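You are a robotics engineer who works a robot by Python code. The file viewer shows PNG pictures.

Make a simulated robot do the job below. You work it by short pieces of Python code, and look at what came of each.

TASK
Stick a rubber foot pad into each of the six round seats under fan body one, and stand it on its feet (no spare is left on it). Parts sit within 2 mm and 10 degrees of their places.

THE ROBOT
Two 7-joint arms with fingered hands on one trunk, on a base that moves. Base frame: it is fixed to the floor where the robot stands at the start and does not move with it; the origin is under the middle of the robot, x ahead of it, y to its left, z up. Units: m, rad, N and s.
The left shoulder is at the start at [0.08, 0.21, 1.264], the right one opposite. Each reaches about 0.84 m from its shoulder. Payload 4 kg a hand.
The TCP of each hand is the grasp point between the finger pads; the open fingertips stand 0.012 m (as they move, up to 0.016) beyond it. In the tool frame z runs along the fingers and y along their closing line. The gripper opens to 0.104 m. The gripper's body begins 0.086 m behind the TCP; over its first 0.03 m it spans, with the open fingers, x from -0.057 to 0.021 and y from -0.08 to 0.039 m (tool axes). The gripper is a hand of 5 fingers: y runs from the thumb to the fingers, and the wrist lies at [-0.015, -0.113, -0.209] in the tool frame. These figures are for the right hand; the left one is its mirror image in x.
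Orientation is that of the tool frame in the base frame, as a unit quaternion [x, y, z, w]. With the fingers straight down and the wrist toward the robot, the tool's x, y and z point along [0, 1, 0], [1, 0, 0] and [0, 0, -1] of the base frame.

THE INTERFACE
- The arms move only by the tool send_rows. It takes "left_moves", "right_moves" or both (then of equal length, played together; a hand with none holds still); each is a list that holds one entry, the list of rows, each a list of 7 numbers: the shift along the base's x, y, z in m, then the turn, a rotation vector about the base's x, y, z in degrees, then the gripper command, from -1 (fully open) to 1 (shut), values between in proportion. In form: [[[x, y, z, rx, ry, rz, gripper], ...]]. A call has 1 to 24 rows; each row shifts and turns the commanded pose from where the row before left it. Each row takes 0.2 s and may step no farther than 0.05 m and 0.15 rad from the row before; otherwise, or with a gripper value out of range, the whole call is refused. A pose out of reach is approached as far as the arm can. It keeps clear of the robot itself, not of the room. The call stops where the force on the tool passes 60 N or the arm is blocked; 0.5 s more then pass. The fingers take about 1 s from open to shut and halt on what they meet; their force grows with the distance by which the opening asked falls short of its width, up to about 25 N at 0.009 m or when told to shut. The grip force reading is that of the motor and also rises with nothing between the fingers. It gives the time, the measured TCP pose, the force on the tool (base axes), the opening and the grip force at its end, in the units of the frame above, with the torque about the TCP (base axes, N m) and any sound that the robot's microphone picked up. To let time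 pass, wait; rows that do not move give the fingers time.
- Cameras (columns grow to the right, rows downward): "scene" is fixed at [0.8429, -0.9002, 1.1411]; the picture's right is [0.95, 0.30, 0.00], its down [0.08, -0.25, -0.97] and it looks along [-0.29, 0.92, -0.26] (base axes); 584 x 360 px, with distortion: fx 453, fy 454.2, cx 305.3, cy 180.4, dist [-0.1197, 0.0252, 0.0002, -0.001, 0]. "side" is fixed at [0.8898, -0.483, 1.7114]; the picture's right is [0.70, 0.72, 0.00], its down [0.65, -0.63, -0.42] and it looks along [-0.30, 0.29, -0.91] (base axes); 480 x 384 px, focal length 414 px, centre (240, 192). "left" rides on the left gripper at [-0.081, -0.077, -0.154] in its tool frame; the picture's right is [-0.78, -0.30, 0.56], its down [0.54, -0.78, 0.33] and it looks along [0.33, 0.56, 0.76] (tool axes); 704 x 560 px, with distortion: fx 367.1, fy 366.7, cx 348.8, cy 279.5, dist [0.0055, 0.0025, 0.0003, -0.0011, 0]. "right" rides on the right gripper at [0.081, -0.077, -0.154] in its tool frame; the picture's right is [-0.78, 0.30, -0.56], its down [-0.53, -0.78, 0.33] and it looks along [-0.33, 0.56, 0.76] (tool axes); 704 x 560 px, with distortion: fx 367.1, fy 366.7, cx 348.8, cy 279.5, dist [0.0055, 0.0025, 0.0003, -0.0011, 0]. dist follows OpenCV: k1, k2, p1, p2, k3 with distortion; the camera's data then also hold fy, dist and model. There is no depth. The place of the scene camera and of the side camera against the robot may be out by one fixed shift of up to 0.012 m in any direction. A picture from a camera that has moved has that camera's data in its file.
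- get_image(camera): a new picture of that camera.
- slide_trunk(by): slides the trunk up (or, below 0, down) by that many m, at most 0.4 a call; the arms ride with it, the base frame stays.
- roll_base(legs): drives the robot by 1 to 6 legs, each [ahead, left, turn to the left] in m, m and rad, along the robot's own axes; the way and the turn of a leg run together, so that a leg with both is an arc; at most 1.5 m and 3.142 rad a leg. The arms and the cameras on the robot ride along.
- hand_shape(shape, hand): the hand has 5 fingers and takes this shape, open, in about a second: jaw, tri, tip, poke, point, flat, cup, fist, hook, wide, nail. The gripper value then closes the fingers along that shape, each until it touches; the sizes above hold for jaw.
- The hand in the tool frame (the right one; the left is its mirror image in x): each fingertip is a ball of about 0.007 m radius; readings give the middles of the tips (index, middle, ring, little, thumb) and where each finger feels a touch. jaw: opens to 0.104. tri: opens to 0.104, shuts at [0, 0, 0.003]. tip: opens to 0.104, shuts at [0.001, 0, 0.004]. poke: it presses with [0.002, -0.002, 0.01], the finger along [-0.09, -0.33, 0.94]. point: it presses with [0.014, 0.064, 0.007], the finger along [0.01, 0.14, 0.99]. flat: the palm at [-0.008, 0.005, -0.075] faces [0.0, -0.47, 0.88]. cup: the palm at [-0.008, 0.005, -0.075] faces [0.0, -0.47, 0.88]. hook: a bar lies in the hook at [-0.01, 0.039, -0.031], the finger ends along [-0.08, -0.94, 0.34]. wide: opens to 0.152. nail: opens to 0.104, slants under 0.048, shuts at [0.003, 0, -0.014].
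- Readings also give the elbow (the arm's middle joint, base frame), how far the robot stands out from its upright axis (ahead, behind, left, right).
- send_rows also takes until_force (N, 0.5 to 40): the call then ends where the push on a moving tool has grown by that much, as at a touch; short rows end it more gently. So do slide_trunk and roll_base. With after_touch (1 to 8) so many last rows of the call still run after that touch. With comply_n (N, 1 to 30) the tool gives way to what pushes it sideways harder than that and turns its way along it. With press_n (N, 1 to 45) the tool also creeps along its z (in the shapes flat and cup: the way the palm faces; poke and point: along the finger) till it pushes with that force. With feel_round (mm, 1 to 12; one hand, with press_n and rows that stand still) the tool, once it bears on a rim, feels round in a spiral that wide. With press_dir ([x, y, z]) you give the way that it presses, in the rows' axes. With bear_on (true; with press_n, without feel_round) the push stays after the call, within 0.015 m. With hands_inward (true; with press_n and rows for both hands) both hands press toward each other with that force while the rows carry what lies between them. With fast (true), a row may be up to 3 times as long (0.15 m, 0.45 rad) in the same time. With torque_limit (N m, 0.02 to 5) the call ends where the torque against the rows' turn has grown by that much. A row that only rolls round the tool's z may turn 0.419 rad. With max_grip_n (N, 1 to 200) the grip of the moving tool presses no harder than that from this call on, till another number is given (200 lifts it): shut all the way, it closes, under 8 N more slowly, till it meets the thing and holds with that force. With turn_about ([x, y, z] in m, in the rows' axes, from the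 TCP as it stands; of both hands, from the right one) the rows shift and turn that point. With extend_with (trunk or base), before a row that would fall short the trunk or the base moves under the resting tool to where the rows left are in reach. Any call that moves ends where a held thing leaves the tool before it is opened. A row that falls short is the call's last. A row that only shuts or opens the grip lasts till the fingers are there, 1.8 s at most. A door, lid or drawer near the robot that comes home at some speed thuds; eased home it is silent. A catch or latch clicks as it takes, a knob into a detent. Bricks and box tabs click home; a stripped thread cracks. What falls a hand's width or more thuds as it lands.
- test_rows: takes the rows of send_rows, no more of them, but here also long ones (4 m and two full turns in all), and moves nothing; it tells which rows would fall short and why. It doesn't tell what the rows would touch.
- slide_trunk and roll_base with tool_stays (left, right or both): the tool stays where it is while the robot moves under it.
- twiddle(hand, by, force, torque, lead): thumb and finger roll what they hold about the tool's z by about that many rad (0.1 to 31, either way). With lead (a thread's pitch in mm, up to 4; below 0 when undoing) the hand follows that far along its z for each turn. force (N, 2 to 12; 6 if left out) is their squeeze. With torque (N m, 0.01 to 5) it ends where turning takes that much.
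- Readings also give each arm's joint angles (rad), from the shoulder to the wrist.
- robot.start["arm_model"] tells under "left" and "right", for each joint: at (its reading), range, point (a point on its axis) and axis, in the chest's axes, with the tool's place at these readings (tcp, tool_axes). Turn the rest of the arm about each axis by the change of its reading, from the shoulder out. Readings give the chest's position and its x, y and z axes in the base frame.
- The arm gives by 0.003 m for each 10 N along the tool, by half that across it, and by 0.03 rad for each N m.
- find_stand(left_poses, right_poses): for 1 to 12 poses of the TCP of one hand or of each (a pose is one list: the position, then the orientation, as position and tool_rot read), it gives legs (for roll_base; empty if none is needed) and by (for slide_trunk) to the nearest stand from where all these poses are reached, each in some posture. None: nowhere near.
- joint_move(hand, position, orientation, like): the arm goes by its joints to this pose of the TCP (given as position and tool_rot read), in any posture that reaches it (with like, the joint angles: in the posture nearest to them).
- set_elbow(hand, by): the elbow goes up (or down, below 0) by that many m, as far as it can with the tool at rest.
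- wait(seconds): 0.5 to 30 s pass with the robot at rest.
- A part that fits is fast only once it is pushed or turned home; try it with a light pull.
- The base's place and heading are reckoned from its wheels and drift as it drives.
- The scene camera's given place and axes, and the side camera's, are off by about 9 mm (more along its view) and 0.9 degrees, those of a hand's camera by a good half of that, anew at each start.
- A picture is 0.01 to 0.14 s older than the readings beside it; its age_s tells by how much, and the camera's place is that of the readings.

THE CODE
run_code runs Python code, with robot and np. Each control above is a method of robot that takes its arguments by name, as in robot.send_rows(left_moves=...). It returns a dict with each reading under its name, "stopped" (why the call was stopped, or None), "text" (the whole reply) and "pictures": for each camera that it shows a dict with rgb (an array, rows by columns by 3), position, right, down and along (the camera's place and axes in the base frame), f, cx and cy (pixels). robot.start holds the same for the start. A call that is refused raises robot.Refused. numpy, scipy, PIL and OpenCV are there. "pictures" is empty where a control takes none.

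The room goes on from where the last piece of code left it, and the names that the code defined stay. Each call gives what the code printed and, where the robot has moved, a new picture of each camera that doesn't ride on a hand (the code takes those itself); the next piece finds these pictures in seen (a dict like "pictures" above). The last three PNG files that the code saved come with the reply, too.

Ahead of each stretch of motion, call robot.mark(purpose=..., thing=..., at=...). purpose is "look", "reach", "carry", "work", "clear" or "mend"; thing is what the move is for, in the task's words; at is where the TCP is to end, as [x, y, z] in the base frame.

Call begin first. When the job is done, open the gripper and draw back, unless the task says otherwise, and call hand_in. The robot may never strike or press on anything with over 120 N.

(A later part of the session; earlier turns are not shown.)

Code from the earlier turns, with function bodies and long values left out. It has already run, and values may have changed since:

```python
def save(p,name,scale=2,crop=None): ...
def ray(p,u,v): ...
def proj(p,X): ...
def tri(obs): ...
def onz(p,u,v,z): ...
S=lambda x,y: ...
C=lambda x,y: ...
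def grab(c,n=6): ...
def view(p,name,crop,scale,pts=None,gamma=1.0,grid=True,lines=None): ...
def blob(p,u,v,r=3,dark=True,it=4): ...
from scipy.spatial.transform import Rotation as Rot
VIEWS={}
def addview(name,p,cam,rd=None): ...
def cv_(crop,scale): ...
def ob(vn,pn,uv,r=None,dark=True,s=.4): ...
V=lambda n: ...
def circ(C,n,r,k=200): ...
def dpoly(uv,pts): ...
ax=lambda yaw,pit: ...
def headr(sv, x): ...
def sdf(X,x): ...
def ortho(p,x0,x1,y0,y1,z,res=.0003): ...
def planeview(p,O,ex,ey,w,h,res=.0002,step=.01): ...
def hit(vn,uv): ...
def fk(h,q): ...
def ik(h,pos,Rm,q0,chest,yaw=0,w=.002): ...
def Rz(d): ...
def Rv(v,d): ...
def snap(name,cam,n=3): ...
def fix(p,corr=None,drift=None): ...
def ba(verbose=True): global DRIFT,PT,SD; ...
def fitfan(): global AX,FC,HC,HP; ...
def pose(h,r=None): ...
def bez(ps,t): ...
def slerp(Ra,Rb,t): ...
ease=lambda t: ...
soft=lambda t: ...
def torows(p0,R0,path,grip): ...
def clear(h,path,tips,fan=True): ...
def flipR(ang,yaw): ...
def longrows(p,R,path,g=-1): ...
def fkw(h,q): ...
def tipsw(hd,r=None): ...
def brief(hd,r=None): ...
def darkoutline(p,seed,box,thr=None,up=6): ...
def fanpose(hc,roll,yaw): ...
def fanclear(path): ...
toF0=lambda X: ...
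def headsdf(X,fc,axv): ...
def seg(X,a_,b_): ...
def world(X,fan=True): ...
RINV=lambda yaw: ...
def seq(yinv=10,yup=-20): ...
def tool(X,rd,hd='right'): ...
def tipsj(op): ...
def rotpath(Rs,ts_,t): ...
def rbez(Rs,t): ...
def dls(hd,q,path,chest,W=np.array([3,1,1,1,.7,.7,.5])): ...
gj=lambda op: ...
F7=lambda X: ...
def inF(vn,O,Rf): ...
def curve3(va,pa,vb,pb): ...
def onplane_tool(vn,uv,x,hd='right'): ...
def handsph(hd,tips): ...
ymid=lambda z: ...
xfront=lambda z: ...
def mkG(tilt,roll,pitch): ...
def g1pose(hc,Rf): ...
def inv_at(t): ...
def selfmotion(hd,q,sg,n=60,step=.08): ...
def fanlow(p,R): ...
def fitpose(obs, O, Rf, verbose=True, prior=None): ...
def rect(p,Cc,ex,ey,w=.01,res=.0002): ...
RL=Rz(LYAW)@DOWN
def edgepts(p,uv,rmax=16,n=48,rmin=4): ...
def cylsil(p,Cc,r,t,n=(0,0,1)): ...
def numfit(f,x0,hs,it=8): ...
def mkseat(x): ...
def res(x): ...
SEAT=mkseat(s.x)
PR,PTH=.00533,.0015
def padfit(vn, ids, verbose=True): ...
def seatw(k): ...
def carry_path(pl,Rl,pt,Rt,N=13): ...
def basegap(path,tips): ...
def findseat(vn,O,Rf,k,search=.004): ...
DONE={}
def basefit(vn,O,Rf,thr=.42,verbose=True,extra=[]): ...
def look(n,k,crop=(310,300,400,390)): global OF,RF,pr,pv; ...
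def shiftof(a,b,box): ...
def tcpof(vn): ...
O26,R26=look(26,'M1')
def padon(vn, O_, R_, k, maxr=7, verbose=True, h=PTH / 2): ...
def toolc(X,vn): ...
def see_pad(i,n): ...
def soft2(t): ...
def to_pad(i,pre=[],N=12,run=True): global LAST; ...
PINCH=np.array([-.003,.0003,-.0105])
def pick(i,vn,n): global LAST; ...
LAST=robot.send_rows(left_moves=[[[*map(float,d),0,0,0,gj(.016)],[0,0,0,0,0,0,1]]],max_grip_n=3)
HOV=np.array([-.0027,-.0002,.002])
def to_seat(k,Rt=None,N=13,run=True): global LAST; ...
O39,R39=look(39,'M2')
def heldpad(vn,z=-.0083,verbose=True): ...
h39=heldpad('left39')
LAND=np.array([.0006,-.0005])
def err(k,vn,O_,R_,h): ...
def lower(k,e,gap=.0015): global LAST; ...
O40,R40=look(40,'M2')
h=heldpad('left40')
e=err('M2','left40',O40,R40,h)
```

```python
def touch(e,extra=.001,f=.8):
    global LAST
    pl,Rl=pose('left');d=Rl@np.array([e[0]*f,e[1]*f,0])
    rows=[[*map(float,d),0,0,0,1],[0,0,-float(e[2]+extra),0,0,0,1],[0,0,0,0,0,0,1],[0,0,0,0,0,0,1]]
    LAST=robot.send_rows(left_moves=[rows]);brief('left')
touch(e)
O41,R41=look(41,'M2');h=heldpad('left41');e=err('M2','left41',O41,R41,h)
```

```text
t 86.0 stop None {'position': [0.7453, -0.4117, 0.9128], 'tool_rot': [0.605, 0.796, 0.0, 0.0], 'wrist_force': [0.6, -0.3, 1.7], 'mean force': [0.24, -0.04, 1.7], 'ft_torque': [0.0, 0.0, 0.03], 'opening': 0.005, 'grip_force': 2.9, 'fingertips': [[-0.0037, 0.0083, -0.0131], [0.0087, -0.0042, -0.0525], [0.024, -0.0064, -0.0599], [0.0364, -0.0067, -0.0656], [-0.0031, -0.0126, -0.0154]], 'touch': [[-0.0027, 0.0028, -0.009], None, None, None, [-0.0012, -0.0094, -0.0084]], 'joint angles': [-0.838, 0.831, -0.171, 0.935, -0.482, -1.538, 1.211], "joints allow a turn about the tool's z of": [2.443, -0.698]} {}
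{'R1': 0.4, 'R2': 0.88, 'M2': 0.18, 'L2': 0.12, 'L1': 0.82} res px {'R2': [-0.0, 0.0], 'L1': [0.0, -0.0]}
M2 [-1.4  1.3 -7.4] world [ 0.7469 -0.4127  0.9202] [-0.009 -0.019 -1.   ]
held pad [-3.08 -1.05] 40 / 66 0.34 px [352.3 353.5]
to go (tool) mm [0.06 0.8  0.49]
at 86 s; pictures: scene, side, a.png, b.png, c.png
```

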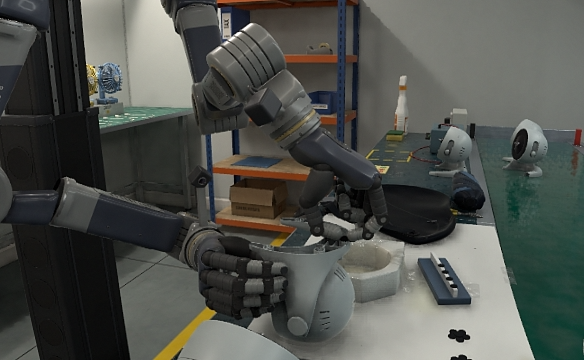

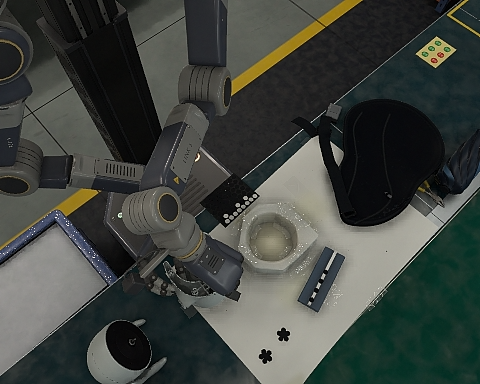

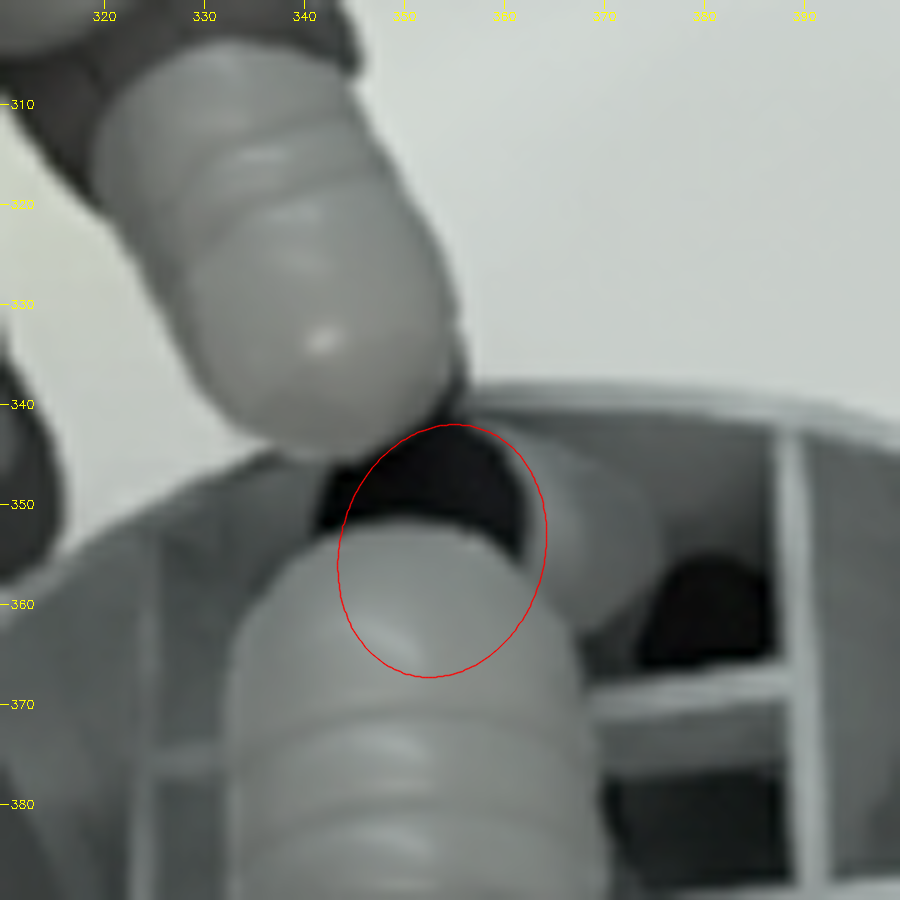

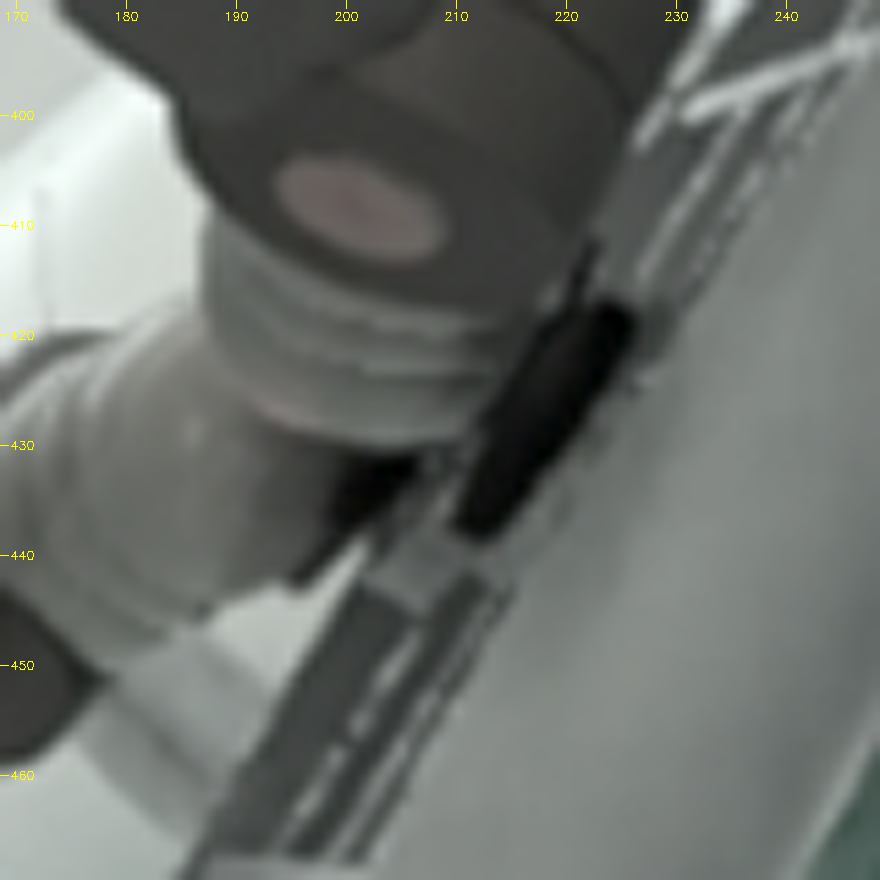

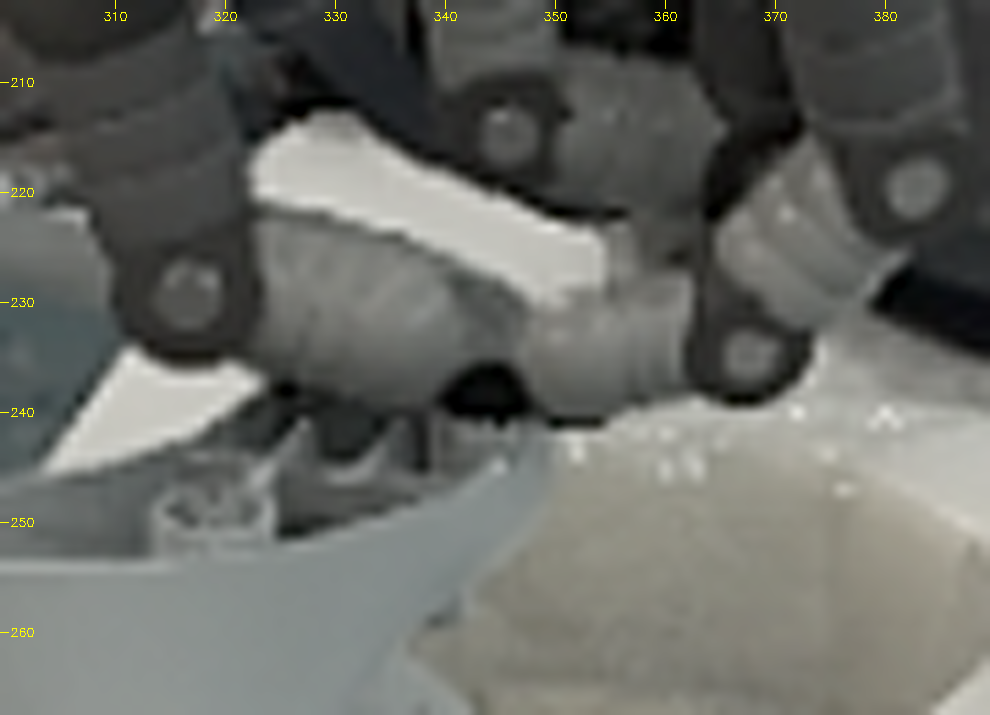

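```python
def release():
    global LAST
    pl,Rl=pose('left');robot.mark(purpose='work',thing='rubber foot pad',at=[float(v) for v in pl+[0,0,.005]])
    g=gj(.012)
    rows=[[0,0,.0005,0,0,0,g],[0,0,.0005,0,0,0,g],[0,0,.005,0,0,0,g]]
    LAST=robot.send_rows(left_moves=[rows]);brief('left')
OF,RF=O41,R41
release()
O42,R42=look(42,'M2');off=padon('left42',O42,R42,'M2');print(toolc(O42+R42@(SEAT['M2']+np.r_[off,0]),'left42')*1000)
```

```text
t 87.5 stop None {'position': [0.7461, -0.4114, 0.9173], 'tool_rot': [0.605, 0.796, 0.0, 0.0], 'wrist_force': [0.0, -0.5, -0.1], 'ft_torque': [0.02, 0.0, -0.01], 'opening': 0.0124, 'grip_force': 0.2, 'fingertips': [[-0.0028, 0.0127, -0.0142], [0.0093, -0.0047, -0.0509], [0.0241, -0.0058, -0.0588], [0.0365, -0.0077, -0.0651], [-0.0029, -0.0154, -0.0151]], 'joint angles': [-0.84, 0.836, -0.171, 0.944, -0.482, -1.548, 1.204], "joints allow a turn about the tool's z of": [2.443, -0.698]} {}
{'R1': 0.49, 'R2': 0.87, 'M2': 0.26, 'L2': 0.19, 'L1': 0.83} res px {'R1': [0.0, -0.0], 'R2': [-0.0, 0.0], 'L1': [-0.0, -0.0]}
M2 [-2.1  1.1 -3. ] world [ 0.7477 -0.4132  0.9203] [-0.016 -0.02  -1.   ]
pad on M2 offset mm (fan x,y) [-2.7   1.92] n 60 / 71 rms 0.32
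[-1.2789  2.9608 -1.3008]
at 87 s; pictures: scene, side, a.png, b.png, c.png
```

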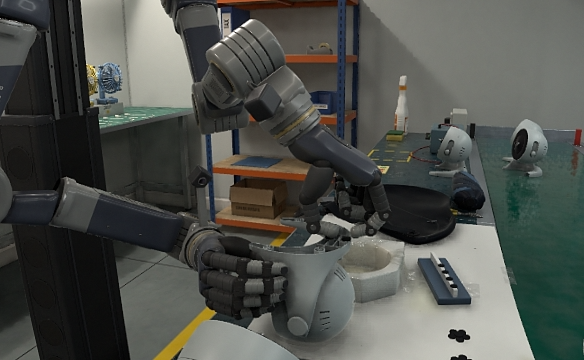

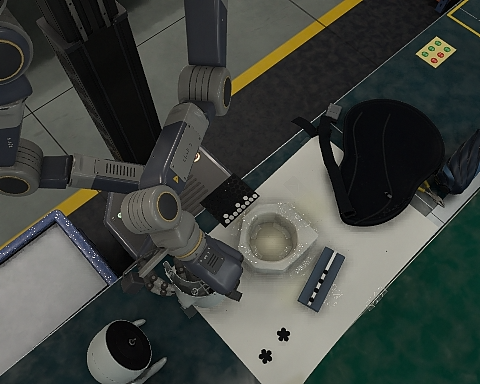

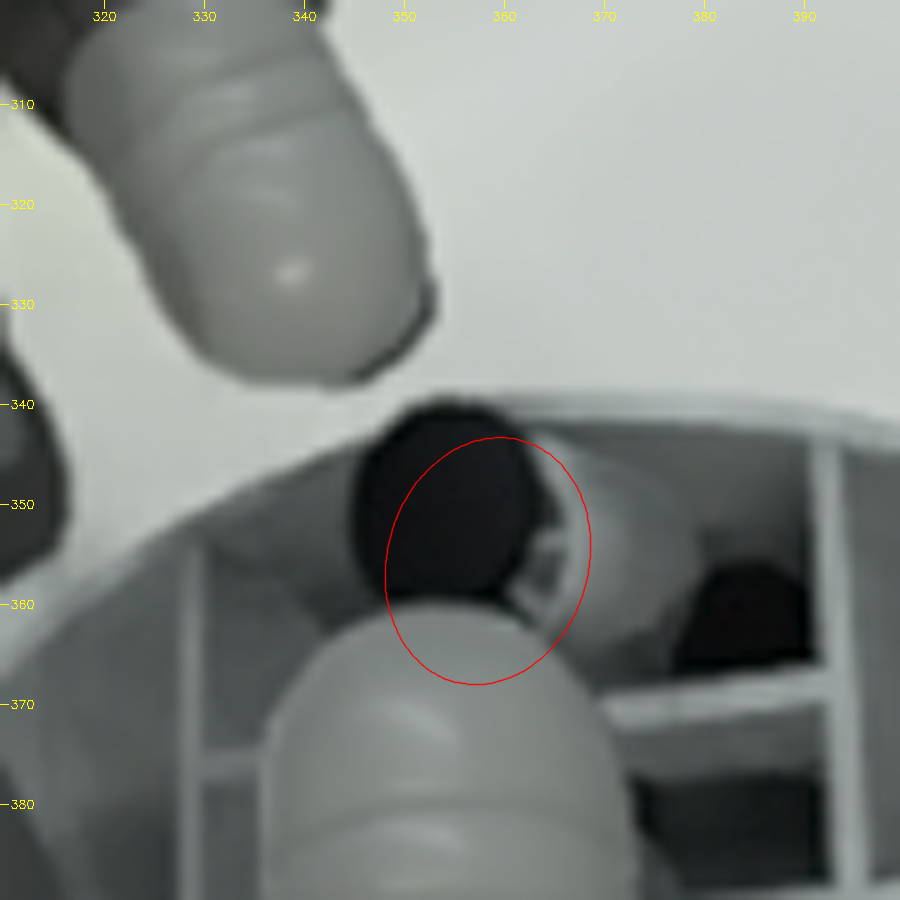

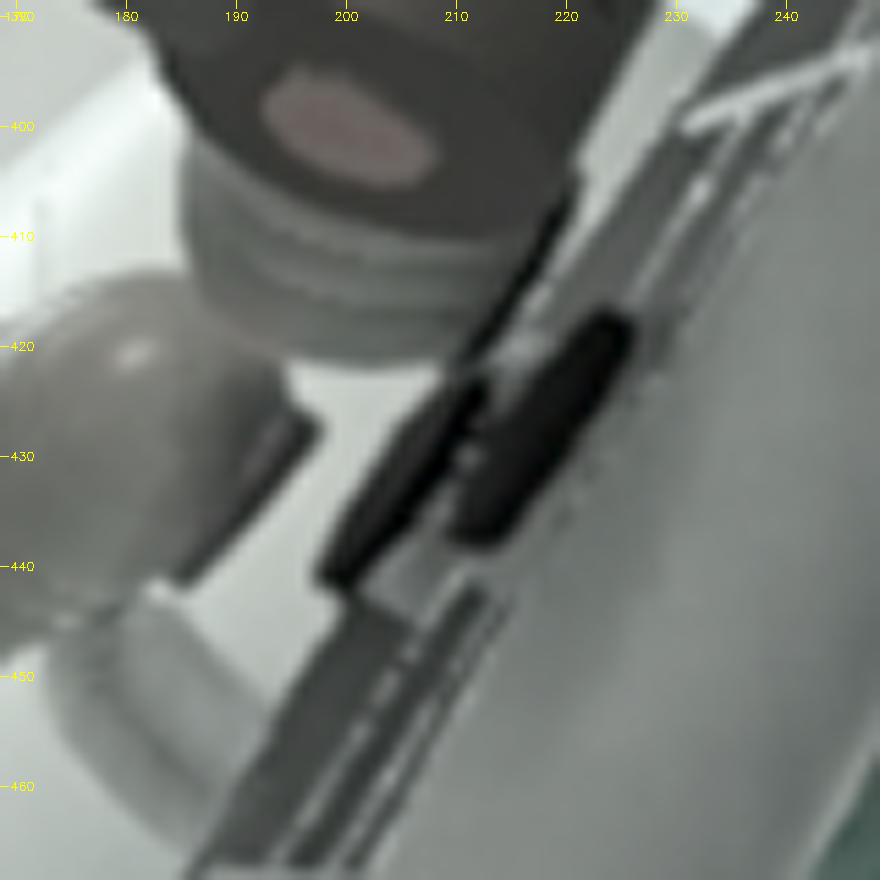

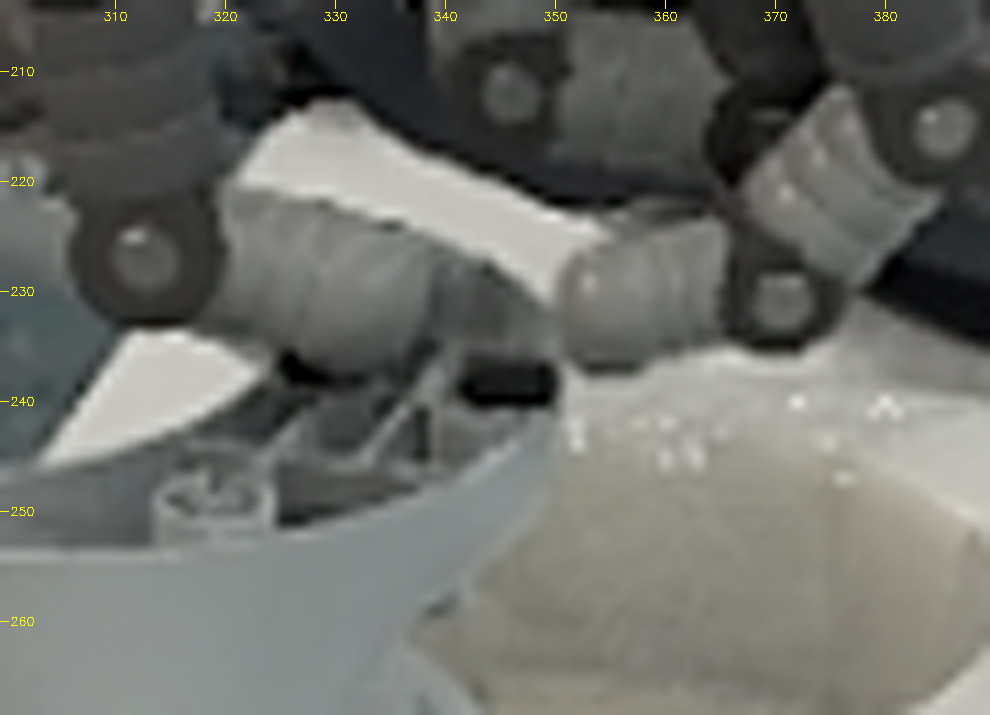

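```python
OF,RF=O42,R42
S=toolc(O42+R42@SEAT['M2'],'left42');P=toolc(O42+R42@(SEAT['M2']+np.r_[off,0]),'left42');print(S*1000,P*1000)
pl,Rl=pose('left')
u=(S-P);u[2]=0;u/=np.linalg.norm(u)
# hand shift so that the pad is met at tool (-2.4,5.6) and left with the seat there
d_end=S-np.array([-.0024,.0056,-.0055]);print(d_end*1000,u)
d1=np.array([d_end[0]-u[0]*.0045,0,d_end[2]]);d2=d_end-d1
robot.mark(purpose='mend',thing='rubber foot pad',at=[float(v) for v in pl+Rl@d_end])
g=gj(.012);rv=[float(v) for v in 3*RL[:,0]]
rows=[[*map(float,RL@d1),*rv,g],[0,0,0,0,0,0,g]]+[[*map(float,RL@d2/3),0,0,0,g]]*3+[[0,0,0,0,0,0,g]]*2
LAST=robot.send_rows(left_moves=[rows]);brief('left')
O43,R43=look(43,'M2');off=padon('left43',O43,R43,'M2');print(toolc(O43+R43@(SEAT['M2']+np.r_[off,0]),'left43')*1000,toolc(O43+R43@(SEAT['M2']),'left43')*1000)
```

```text
[-2.1885 -0.2236 -1.3773] [-1.2789  2.9608 -1.3008]
[ 0.2115 -5.8236  4.1227] [-0.2747 -0.9615  0.    ]
t 89.2 stop None {'position': [0.7415, -0.4127, 0.914], 'tool_rot': [0.605, 0.796, -0.022, -0.018], 'wrist_force': [-1.3, -0.2, 0.8], 'mean force': [0.08, 0.14, 0.09], 'ft_torque': [-0.02, 0.0, 0.01], 'opening': 0.0128, 'grip_force': 0.0, 'fingertips': [[-0.0031, 0.0144, -0.0144], [0.0086, -0.004, -0.0469], [0.0253, -0.006, -0.0562], [0.0355, -0.0085, -0.0621], [-0.0031, -0.0137, -0.015]], 'joint angles': [-0.84, 0.845, -0.148, 0.934, -0.443, -1.559, 1.187], "joints allow a turn about the tool's z of": [2.443, -0.698]} {}
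{'R1': 0.86, 'R2': 0.87, 'M2': 0.25, 'L2': 0.15, 'L1': 0.82} res px {'R1': [0.0, 0.0], 'R2': [-0.0, 0.0], 'L1': [-0.0, -0.0]}
M2 [-1.2  4.9 -4.9] world [ 0.7468 -0.4125  0.9186] [-0.016 -0.03  -0.999]
pad on M2 offset mm (fan x,y) [0.21 0.58] n 67 / 72 rms 0.32
[-0.985   5.5738 -5.2561] [-1.6037  5.5815 -5.2725]
at 89 s; pictures: scene, side, a.png, b.png, c.png
```

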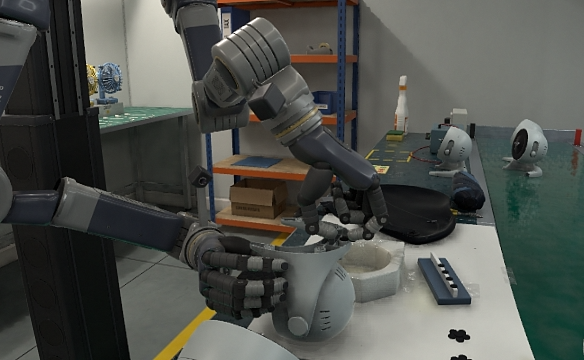

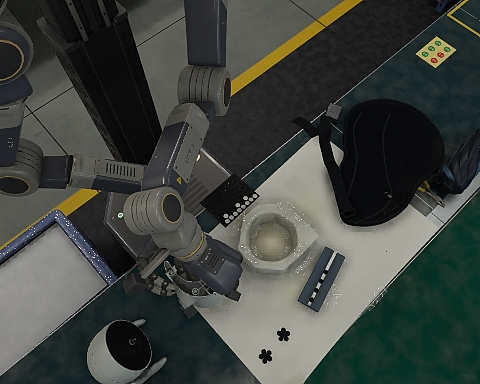

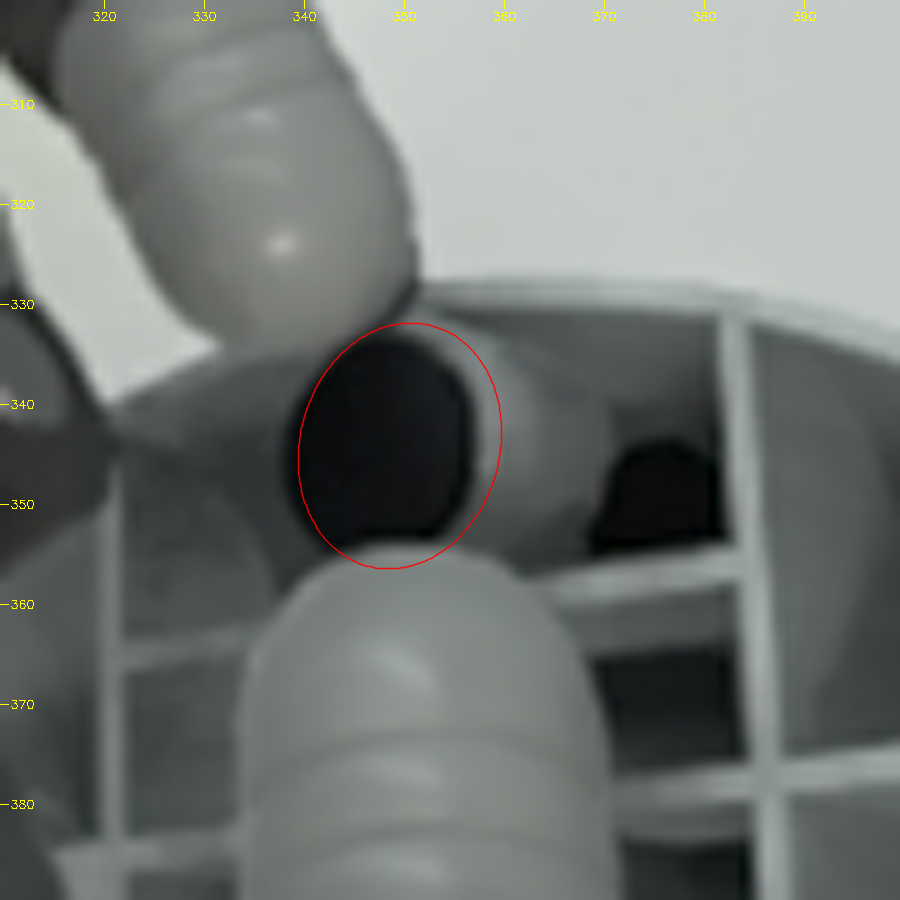

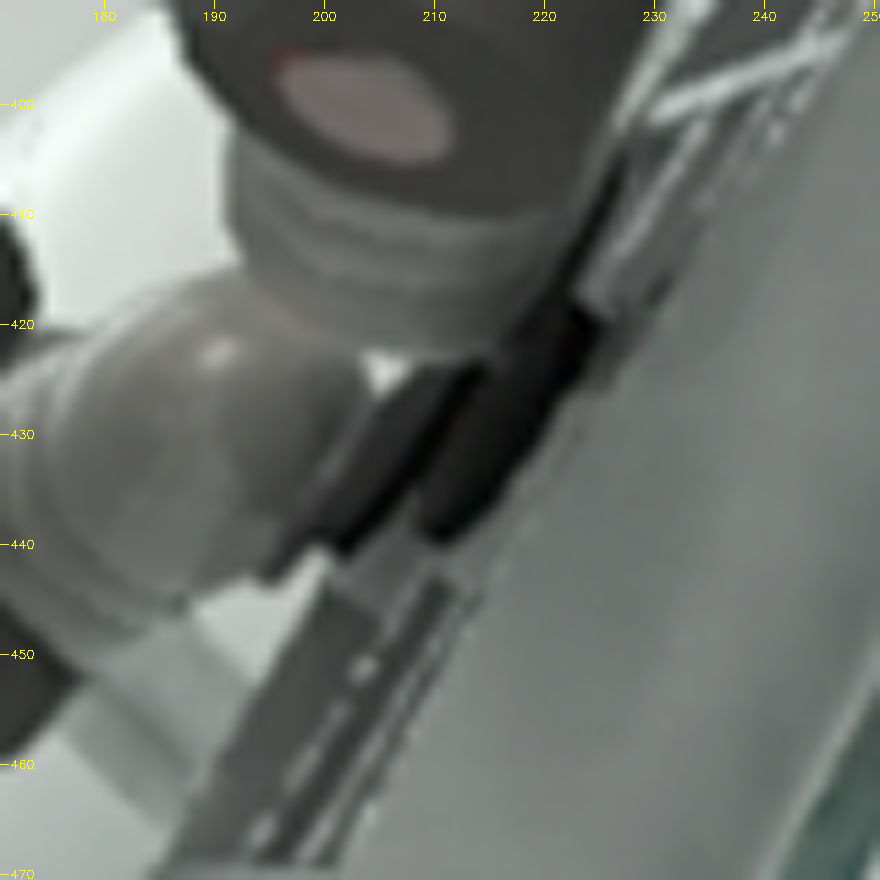

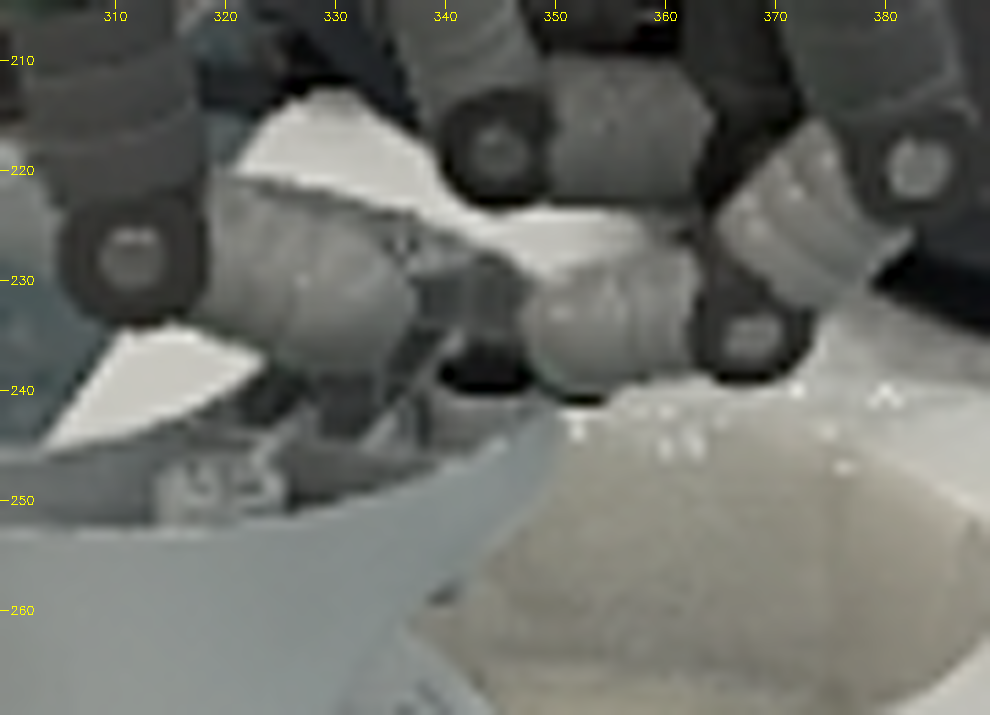

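```python
def press(k,vn,O_,R_,off,rise=.0035,depth=.0062,rv=[0,0,0],aim=(-.003,.0045)):
    # shut index tip comes down on the pad; heights from the picture (pad top meets the shut index at tool z=-0.0066)
    global LAST
    pl,Rl=pose('left');P=toolc(O_+R_@(SEAT[k]+np.r_[off,-PTH]),vn)
    e=Rl@(P-np.array([aim[0],aim[1],-.0066]));print('press move',(e*1000).round(1))
    robot.mark(purpose='work',thing='rubber foot pad',at=[float(v) for v in pl+e])
    dz=e[2]-rise-depth
    rows=[[0,0,rise,*rv,gj(.012)]] if rise>0 else []
    rows+=[[float(e[0]),float(e[1]),0,0,0,0,1],[0,0,0,0,0,0,1]]+[[0,0,float(dz*f),0,0,0,1] for f in(.45,.35,.2)]+[[0,0,0,0,0,0,1]]*4
    LAST=robot.send_rows(left_moves=[rows]);brief('left');print('right',LAST['right_mean force'],LAST['right_ft_torque'],LAST['right_fingertips'][0])
OF,RF=O43,R43;offM2=off
press('M2','left43',O43,R43,off)
O44,R44=look(44,'M2')
```

```text
press move [0.4 2.3 0.1]
t 91.3 stop None {'position': [0.7424, -0.412, 0.9134], 'tool_rot': [0.605, 0.796, -0.021, -0.012], 'wrist_force': [2.5, 0.2, 8.0], 'mean force': [2.55, -0.28, 7.92], 'ft_torque': [-0.03, -0.04, 0.02], 'opening': 0.0001, 'grip_force': 2.7, 'fingertips': [[-0.004, 0.0047, -0.0156], [0.0083, -0.0047, -0.053], [0.0252, -0.0056, -0.0608], [0.0359, -0.0077, -0.0662], [-0.0031, -0.0069, -0.0163]], 'joint angles': [-0.836, 0.838, -0.148, 0.939, -0.447, -1.548, 1.19], "joints allow a turn about the tool's z of": [2.443, -0.698]} {}
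right [-0.09, -1.13, -1.13] [-0.08, 0.04, -0.02] [0.006, 0.0104, 0.0028]
{'R1': 0.7, 'R2': 0.87, 'M2': 0.2, 'L2': 0.12, 'L1': 0.83} res px {'R1': [0.0, -0.0], 'R2': [-0.0, 0.0], 'L1': [-0.0, -0.0]}
M2 [-4.9  3.6 -5.9] world [ 0.7474 -0.4157  0.9191] [-0.031 -0.017 -0.999]
at 91 s; pictures: scene, side, a.png, b.png, c.png
```

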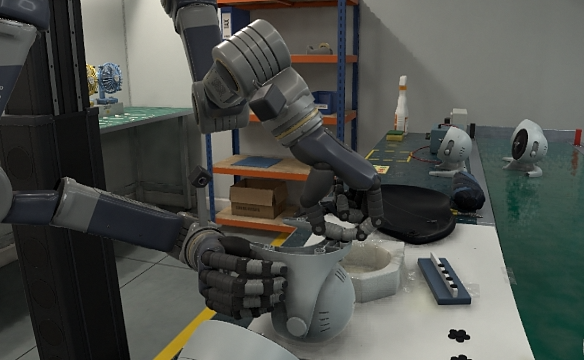

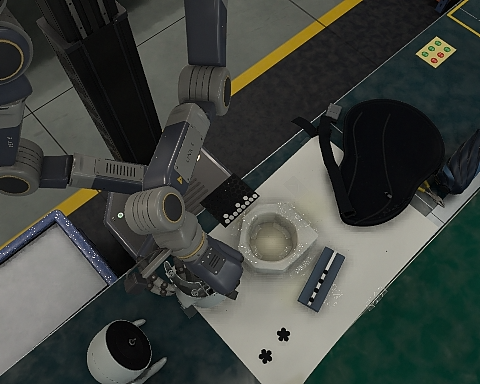

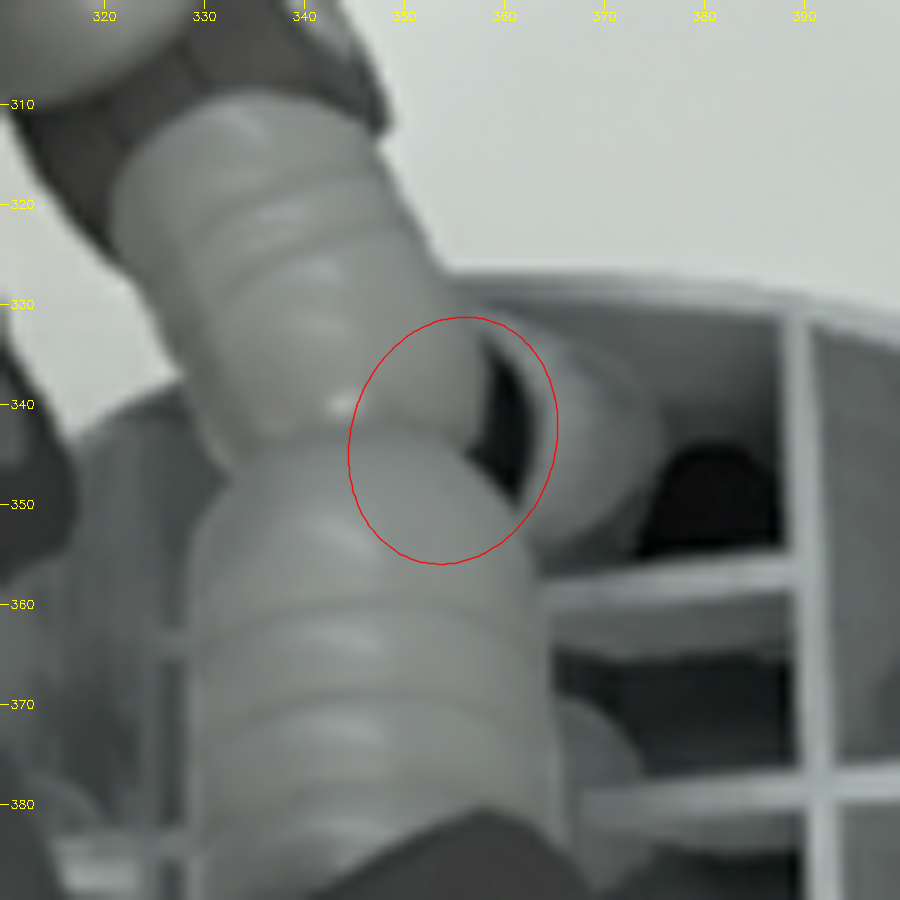

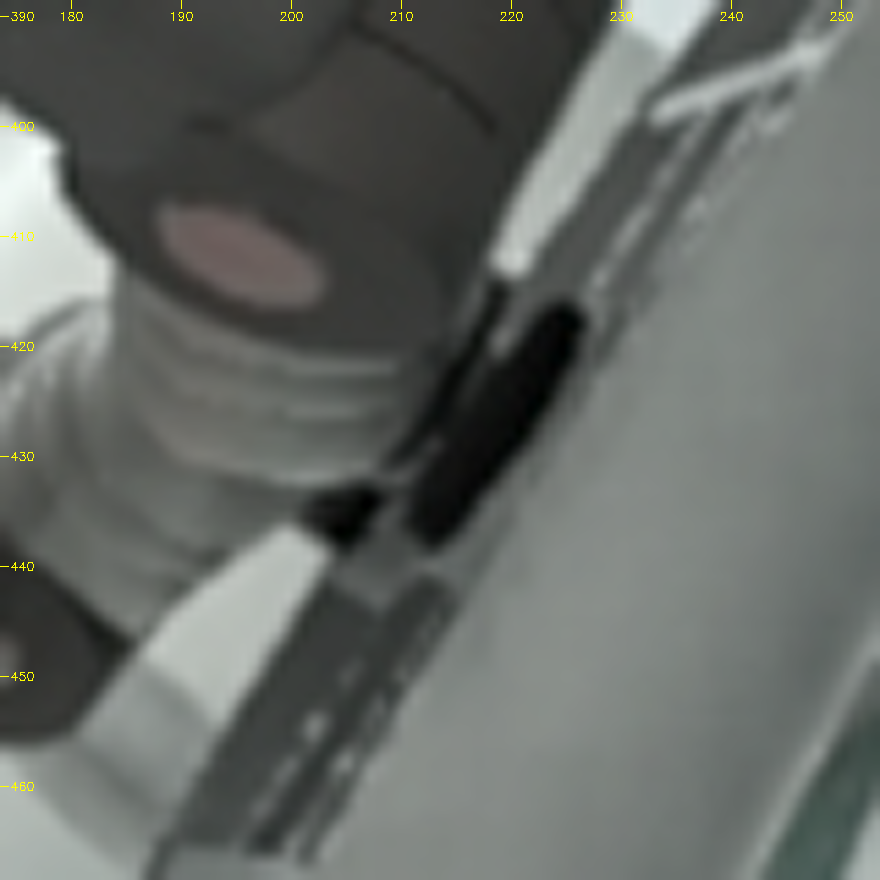

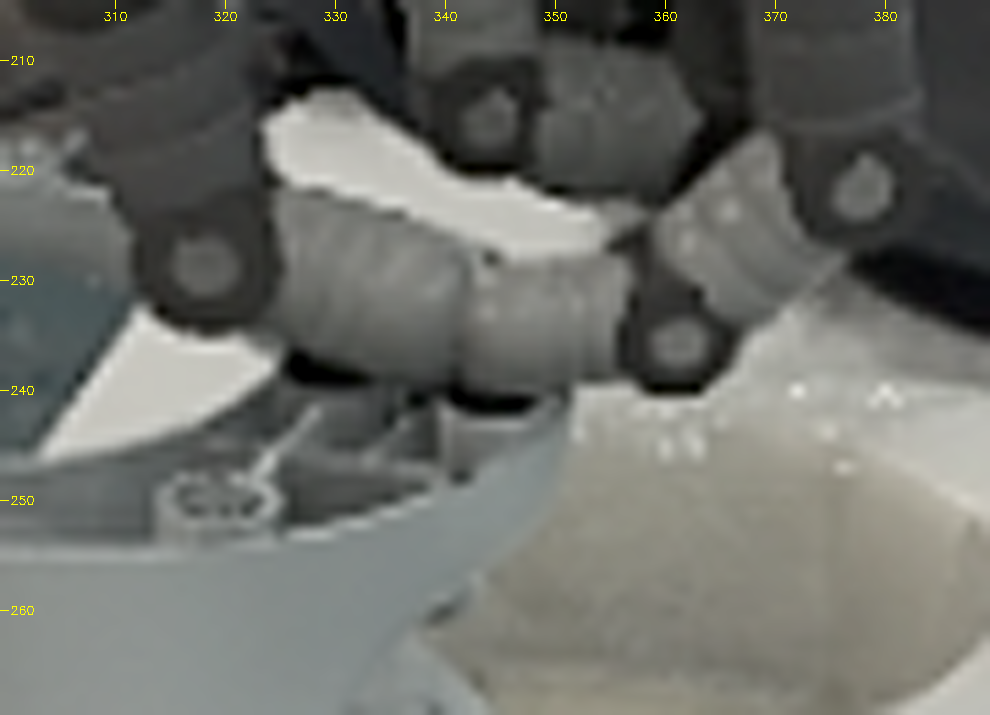

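```python
LAST=robot.send_rows(left_moves=[[[0,0,-.0025,0,0,0,1]]+[[0,0,0,0,0,0,1]]*4]);brief('left');print('right',LAST['right_mean force'],LAST['right_ft_torque'],LAST['right_fingertips'][0])
f=LAST['left_mean force'][2]
OF,RF=O44,R44
O45,R45=look(45,'M2')
if f>9.5:
    DONE['M2']=np.r_[offM2,0]
    def to_pad(i,pre=[],N=12,run=True,dz=0):
        global LAST
        pl,Rl=pose('left');pl=pl+[0,0,dz]   # dz: commanded pose lies that far under the measured one
        for r_ in pre: pl=pl+np.array(r_[:3])
        pt=PT['p%d'%i]+[.0017,.0012,0]-RL@PINCH+[0,0,.013]
        path=[(bez([pl,pl+[0,0,.04],pl+[.02,.05,.05],pt+[-.005,-.01,.15],pt],soft2(t)),slerp(Rl,RL,ease(min(1,t*1.15)))) for t in np.arange(1,N+1)/N]
        g0=pre[-1][6] if pre else gj(.012)
        rows=list(pre)+torows(pl,Rl,path,[g0,g0]+[gj(.016)]*(N-2))+[[0,0,0,0,0,0,gj(.016)]]
        robot.mark(purpose='reach',thing='rubber foot pad',at=[float(v) for v in pt])
        LAST=robot.send_rows(left_moves=[rows]);brief('left')
    to_pad(2,pre=[[0,0,.007,0,0,0,1]],N=13,dz=-f*.0003)
    snap('left46','left',5);pv=V('left46')
    view(pv,'a.png',(280,260,560,420),4,gamma=.8,pts=[PT['p%d'%i] for i in range(2,6)])
    x=padfit('left46',[2,3,4,5]);print(toolc(PT['p2']+x,'left46')*1000)
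```

```text
t 92.4 stop None {'position': [0.7418, -0.4119, 0.9124], 'tool_rot': [0.605, 0.796, -0.021, -0.011], 'wrist_force': [2.5, -0.7, 10.3], 'mean force': [2.58, -0.37, 10.95], 'ft_torque': [-0.04, -0.06, 0.03], 'opening': 0.0001, 'grip_force': 3.0, 'fingertips': [[-0.004, 0.0047, -0.0156], [0.0083, -0.0047, -0.053], [0.0252, -0.0056, -0.0608], [0.0367, -0.0072, -0.0662], [-0.0031, -0.0069, -0.0163]], 'touch': [[-0.0056, 0.0039, -0.0097], None, None, None, None], 'joint angles': [-0.836, 0.838, -0.148, 0.937, -0.447, -1.543, 1.192], "joints allow a turn about the tool's z of": [2.443, -0.698]} {}
right [0.77, -1.49, -0.5] [-0.15, 0.08, -0.07] [0.006, 0.0104, 0.0028]
{'R1': 0.69, 'R2': 0.87, 'M2': 0.2, 'L2': 0.14, 'L1': 0.81} res px {'R1': [0.0, 0.0], 'R2': [-0.0, 0.0], 'L1': [-0.0, -0.0]}
M2 [-3.7  5.  -6.8] world [ 0.7479 -0.414   0.919 ] [-0.034 -0.015 -0.999]
t 95.6 stop None {'position': [0.8661, -0.2021, 0.805], 'tool_rot': [0.608, 0.793, -0.002, -0.011], 'wrist_force': [-0.3, 0.1, -1.1], 'ft_torque': [-0.01, 0.04, -0.01], 'opening': 0.0164, 'grip_force': 0.1, 'fingertips': [[-0.0025, 0.0159, -0.0143], [0.0085, -0.0031, -0.0473], [0.0253, -0.0072, -0.0556], [0.0365, -0.0082, -0.0612], [-0.0024, -0.0165, -0.0145]], 'joint angles': [-0.379, 0.632, -0.077, 0.894, -0.421, -1.072, 0.84], "joints allow a turn about the tool's z of": [1.745, -0.873]} {}
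world shift seen by hand [ 2.0193  1.3527 -1.1134] rms 0.13
[-7.1515  1.663  -0.5271]
at 96 s; pictures: scene, side, b.png, c.png, a.png
```

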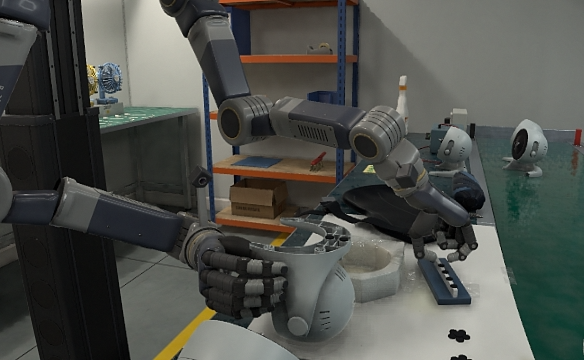

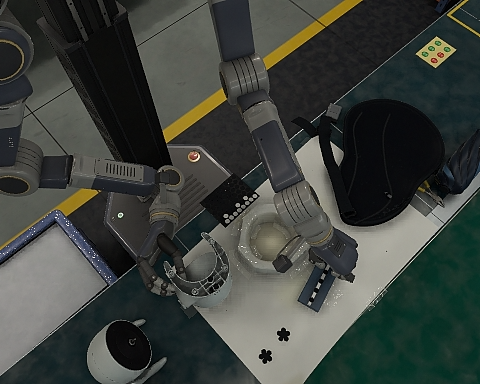

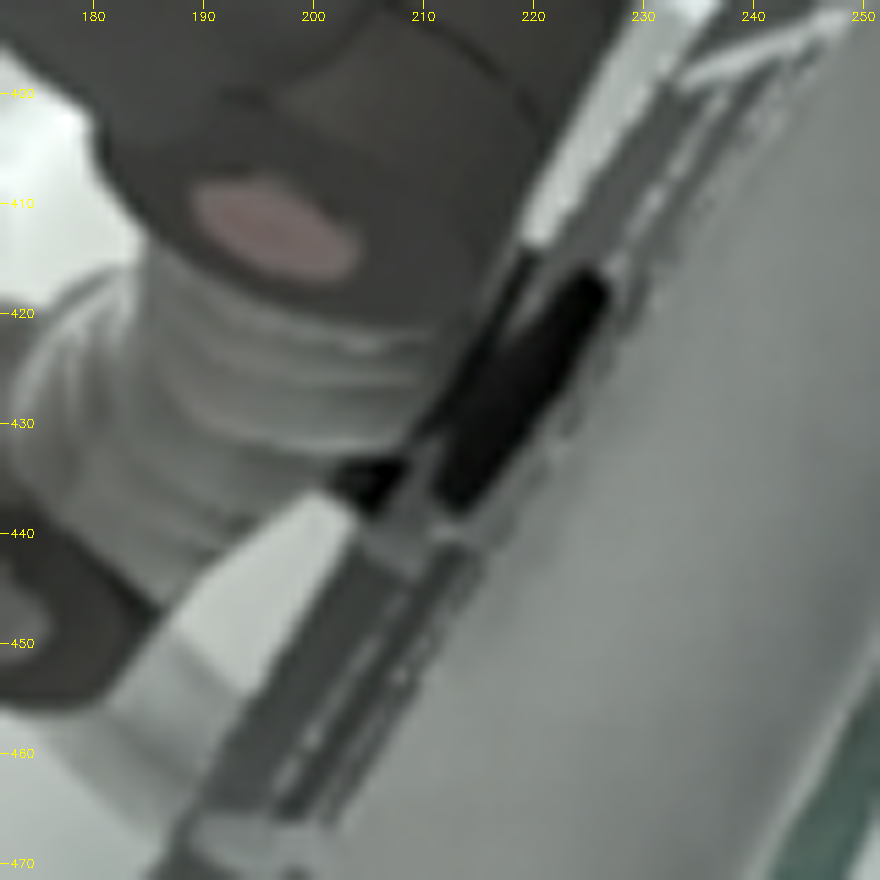

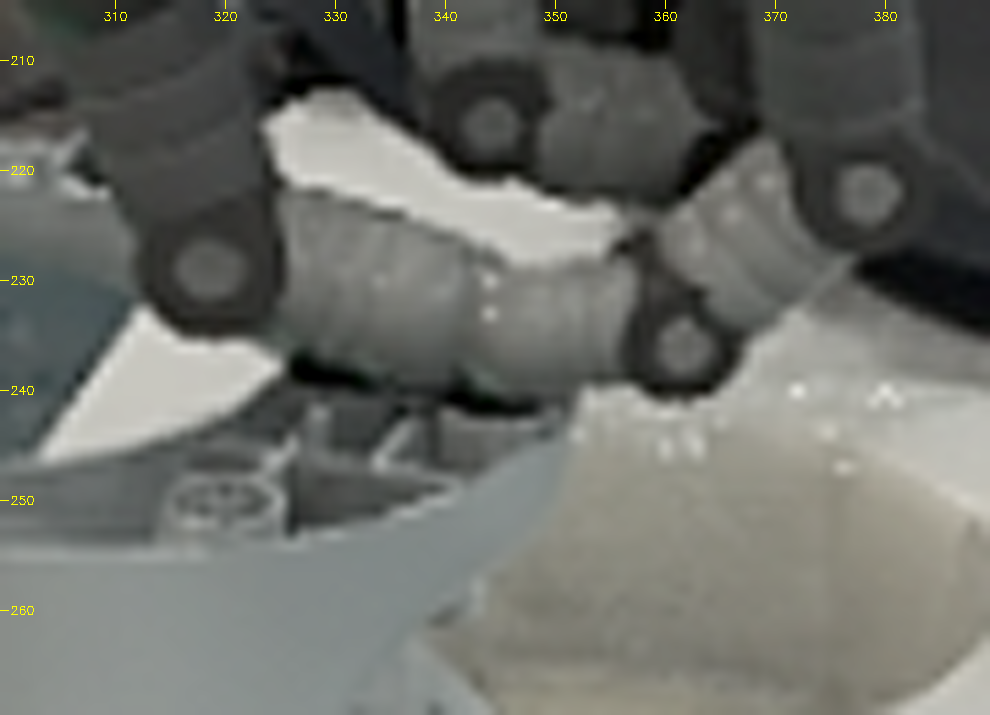

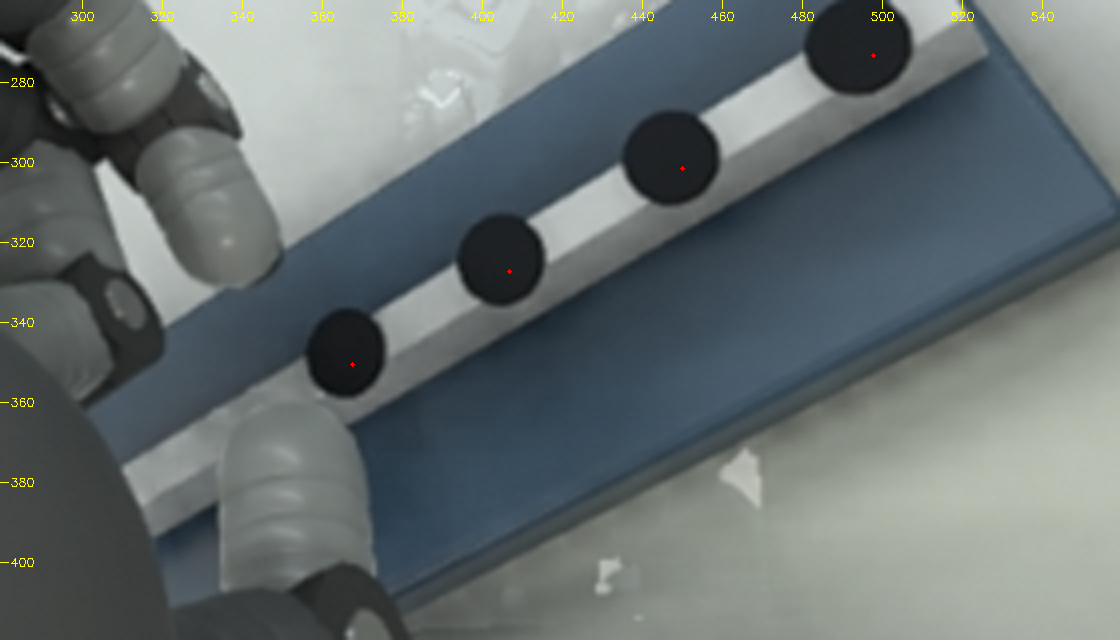

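```python
PINCH=np.array([-.003,.0003,-.0101])
def railpad(i,vn,skip=False):
    ids=list(range(i+(1 if skip else 0),6))[:4]
    x=padfit(vn,ids,False);return toolc(PT['p%d'%i]+x,vn)
def pick(i,vn,n,est=railpad):
    global LAST
    pc,Rc=tcpof(vn);pl,Rl=pose('left')
    P=pc+Rc@est(i,vn);d=P-RL@PINCH-pc;print('move',(d*1000).round(1))
    rv=np.degrees(Rot.from_matrix(RL@Rl.T).as_rotvec());rv=rv if np.linalg.norm(rv)>.4 else rv*0
    robot.mark(purpose='reach',thing='rubber foot pad',at=[float(v) for v in pl+d])
    g=gj(.016)
    rows=[[float(d[0]*.75),float(d[1]*.75),float(d[2]*.4),*map(float,rv),g],[float(d[0]*.25),float(d[1]*.25),float(d[2]*.4),0,0,0,g],[0,0,float(d[2]*.2),0,0,0,g],[0,0,0,0,0,0,g]]
    LAST=robot.send_rows(left_moves=[rows])
    v2='left%s'%n;snap(v2,'left',5);e=est(i,v2)
    print('pad in tool',(e*1000).round(1));view(V(v2),'a.png',(300,290,420,390),8,gamma=.8);return e
def shut(e,n):
    global LAST
    dd=e-PINCH;rows=[]
    if np.any(np.abs(dd)>[.001,.0015,.001]): rows=[[*map(float,RL@dd*.8),0,0,0,gj(.016)]]
    LAST=robot.send_rows(left_moves=[rows+[[0,0,0,0,0,0,1]]],max_grip_n=3);brief('left')
    snap('left%s'%n,'left',5);view(V('left%s'%n),'b.png',(300,290,420,390),8,gamma=.8)
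e=pick(2,'left46',47)
if np.all(np.abs(e-PINCH)<.003): shut(e,48)
```

```text
move [ 2.4 -3.7 -9.7]
pad in tool [ -2.5   0.3 -10.2]
t 97.9 stop None {'position': [0.8684, -0.2055, 0.7951], 'tool_rot': [0.605, 0.796, 0.001, 0.002], 'wrist_force': [0.5, -0.2, 1.1], 'mean force': [0.11, 0.03, 0.32], 'ft_torque': [-0.01, -0.01, 0.01], 'opening': 0.0075, 'grip_force': 3.4, 'fingertips': [[-0.0042, 0.008, -0.0142], [0.0084, -0.0028, -0.0505], [0.0259, -0.007, -0.0583], [0.0366, -0.0088, -0.0627], [-0.0019, -0.0143, -0.016]], 'touch': [[-0.0027, 0.0029, -0.0116], None, None, None, [-0.0032, -0.0082, -0.0114]], 'joint angles': [-0.386, 0.632, -0.08, 0.857, -0.442, -1.025, 0.888], "joints allow a turn about the tool's z of": [1.745, -0.698]} {}
at 98 s; pictures: scene, side, a.png, b.png
```

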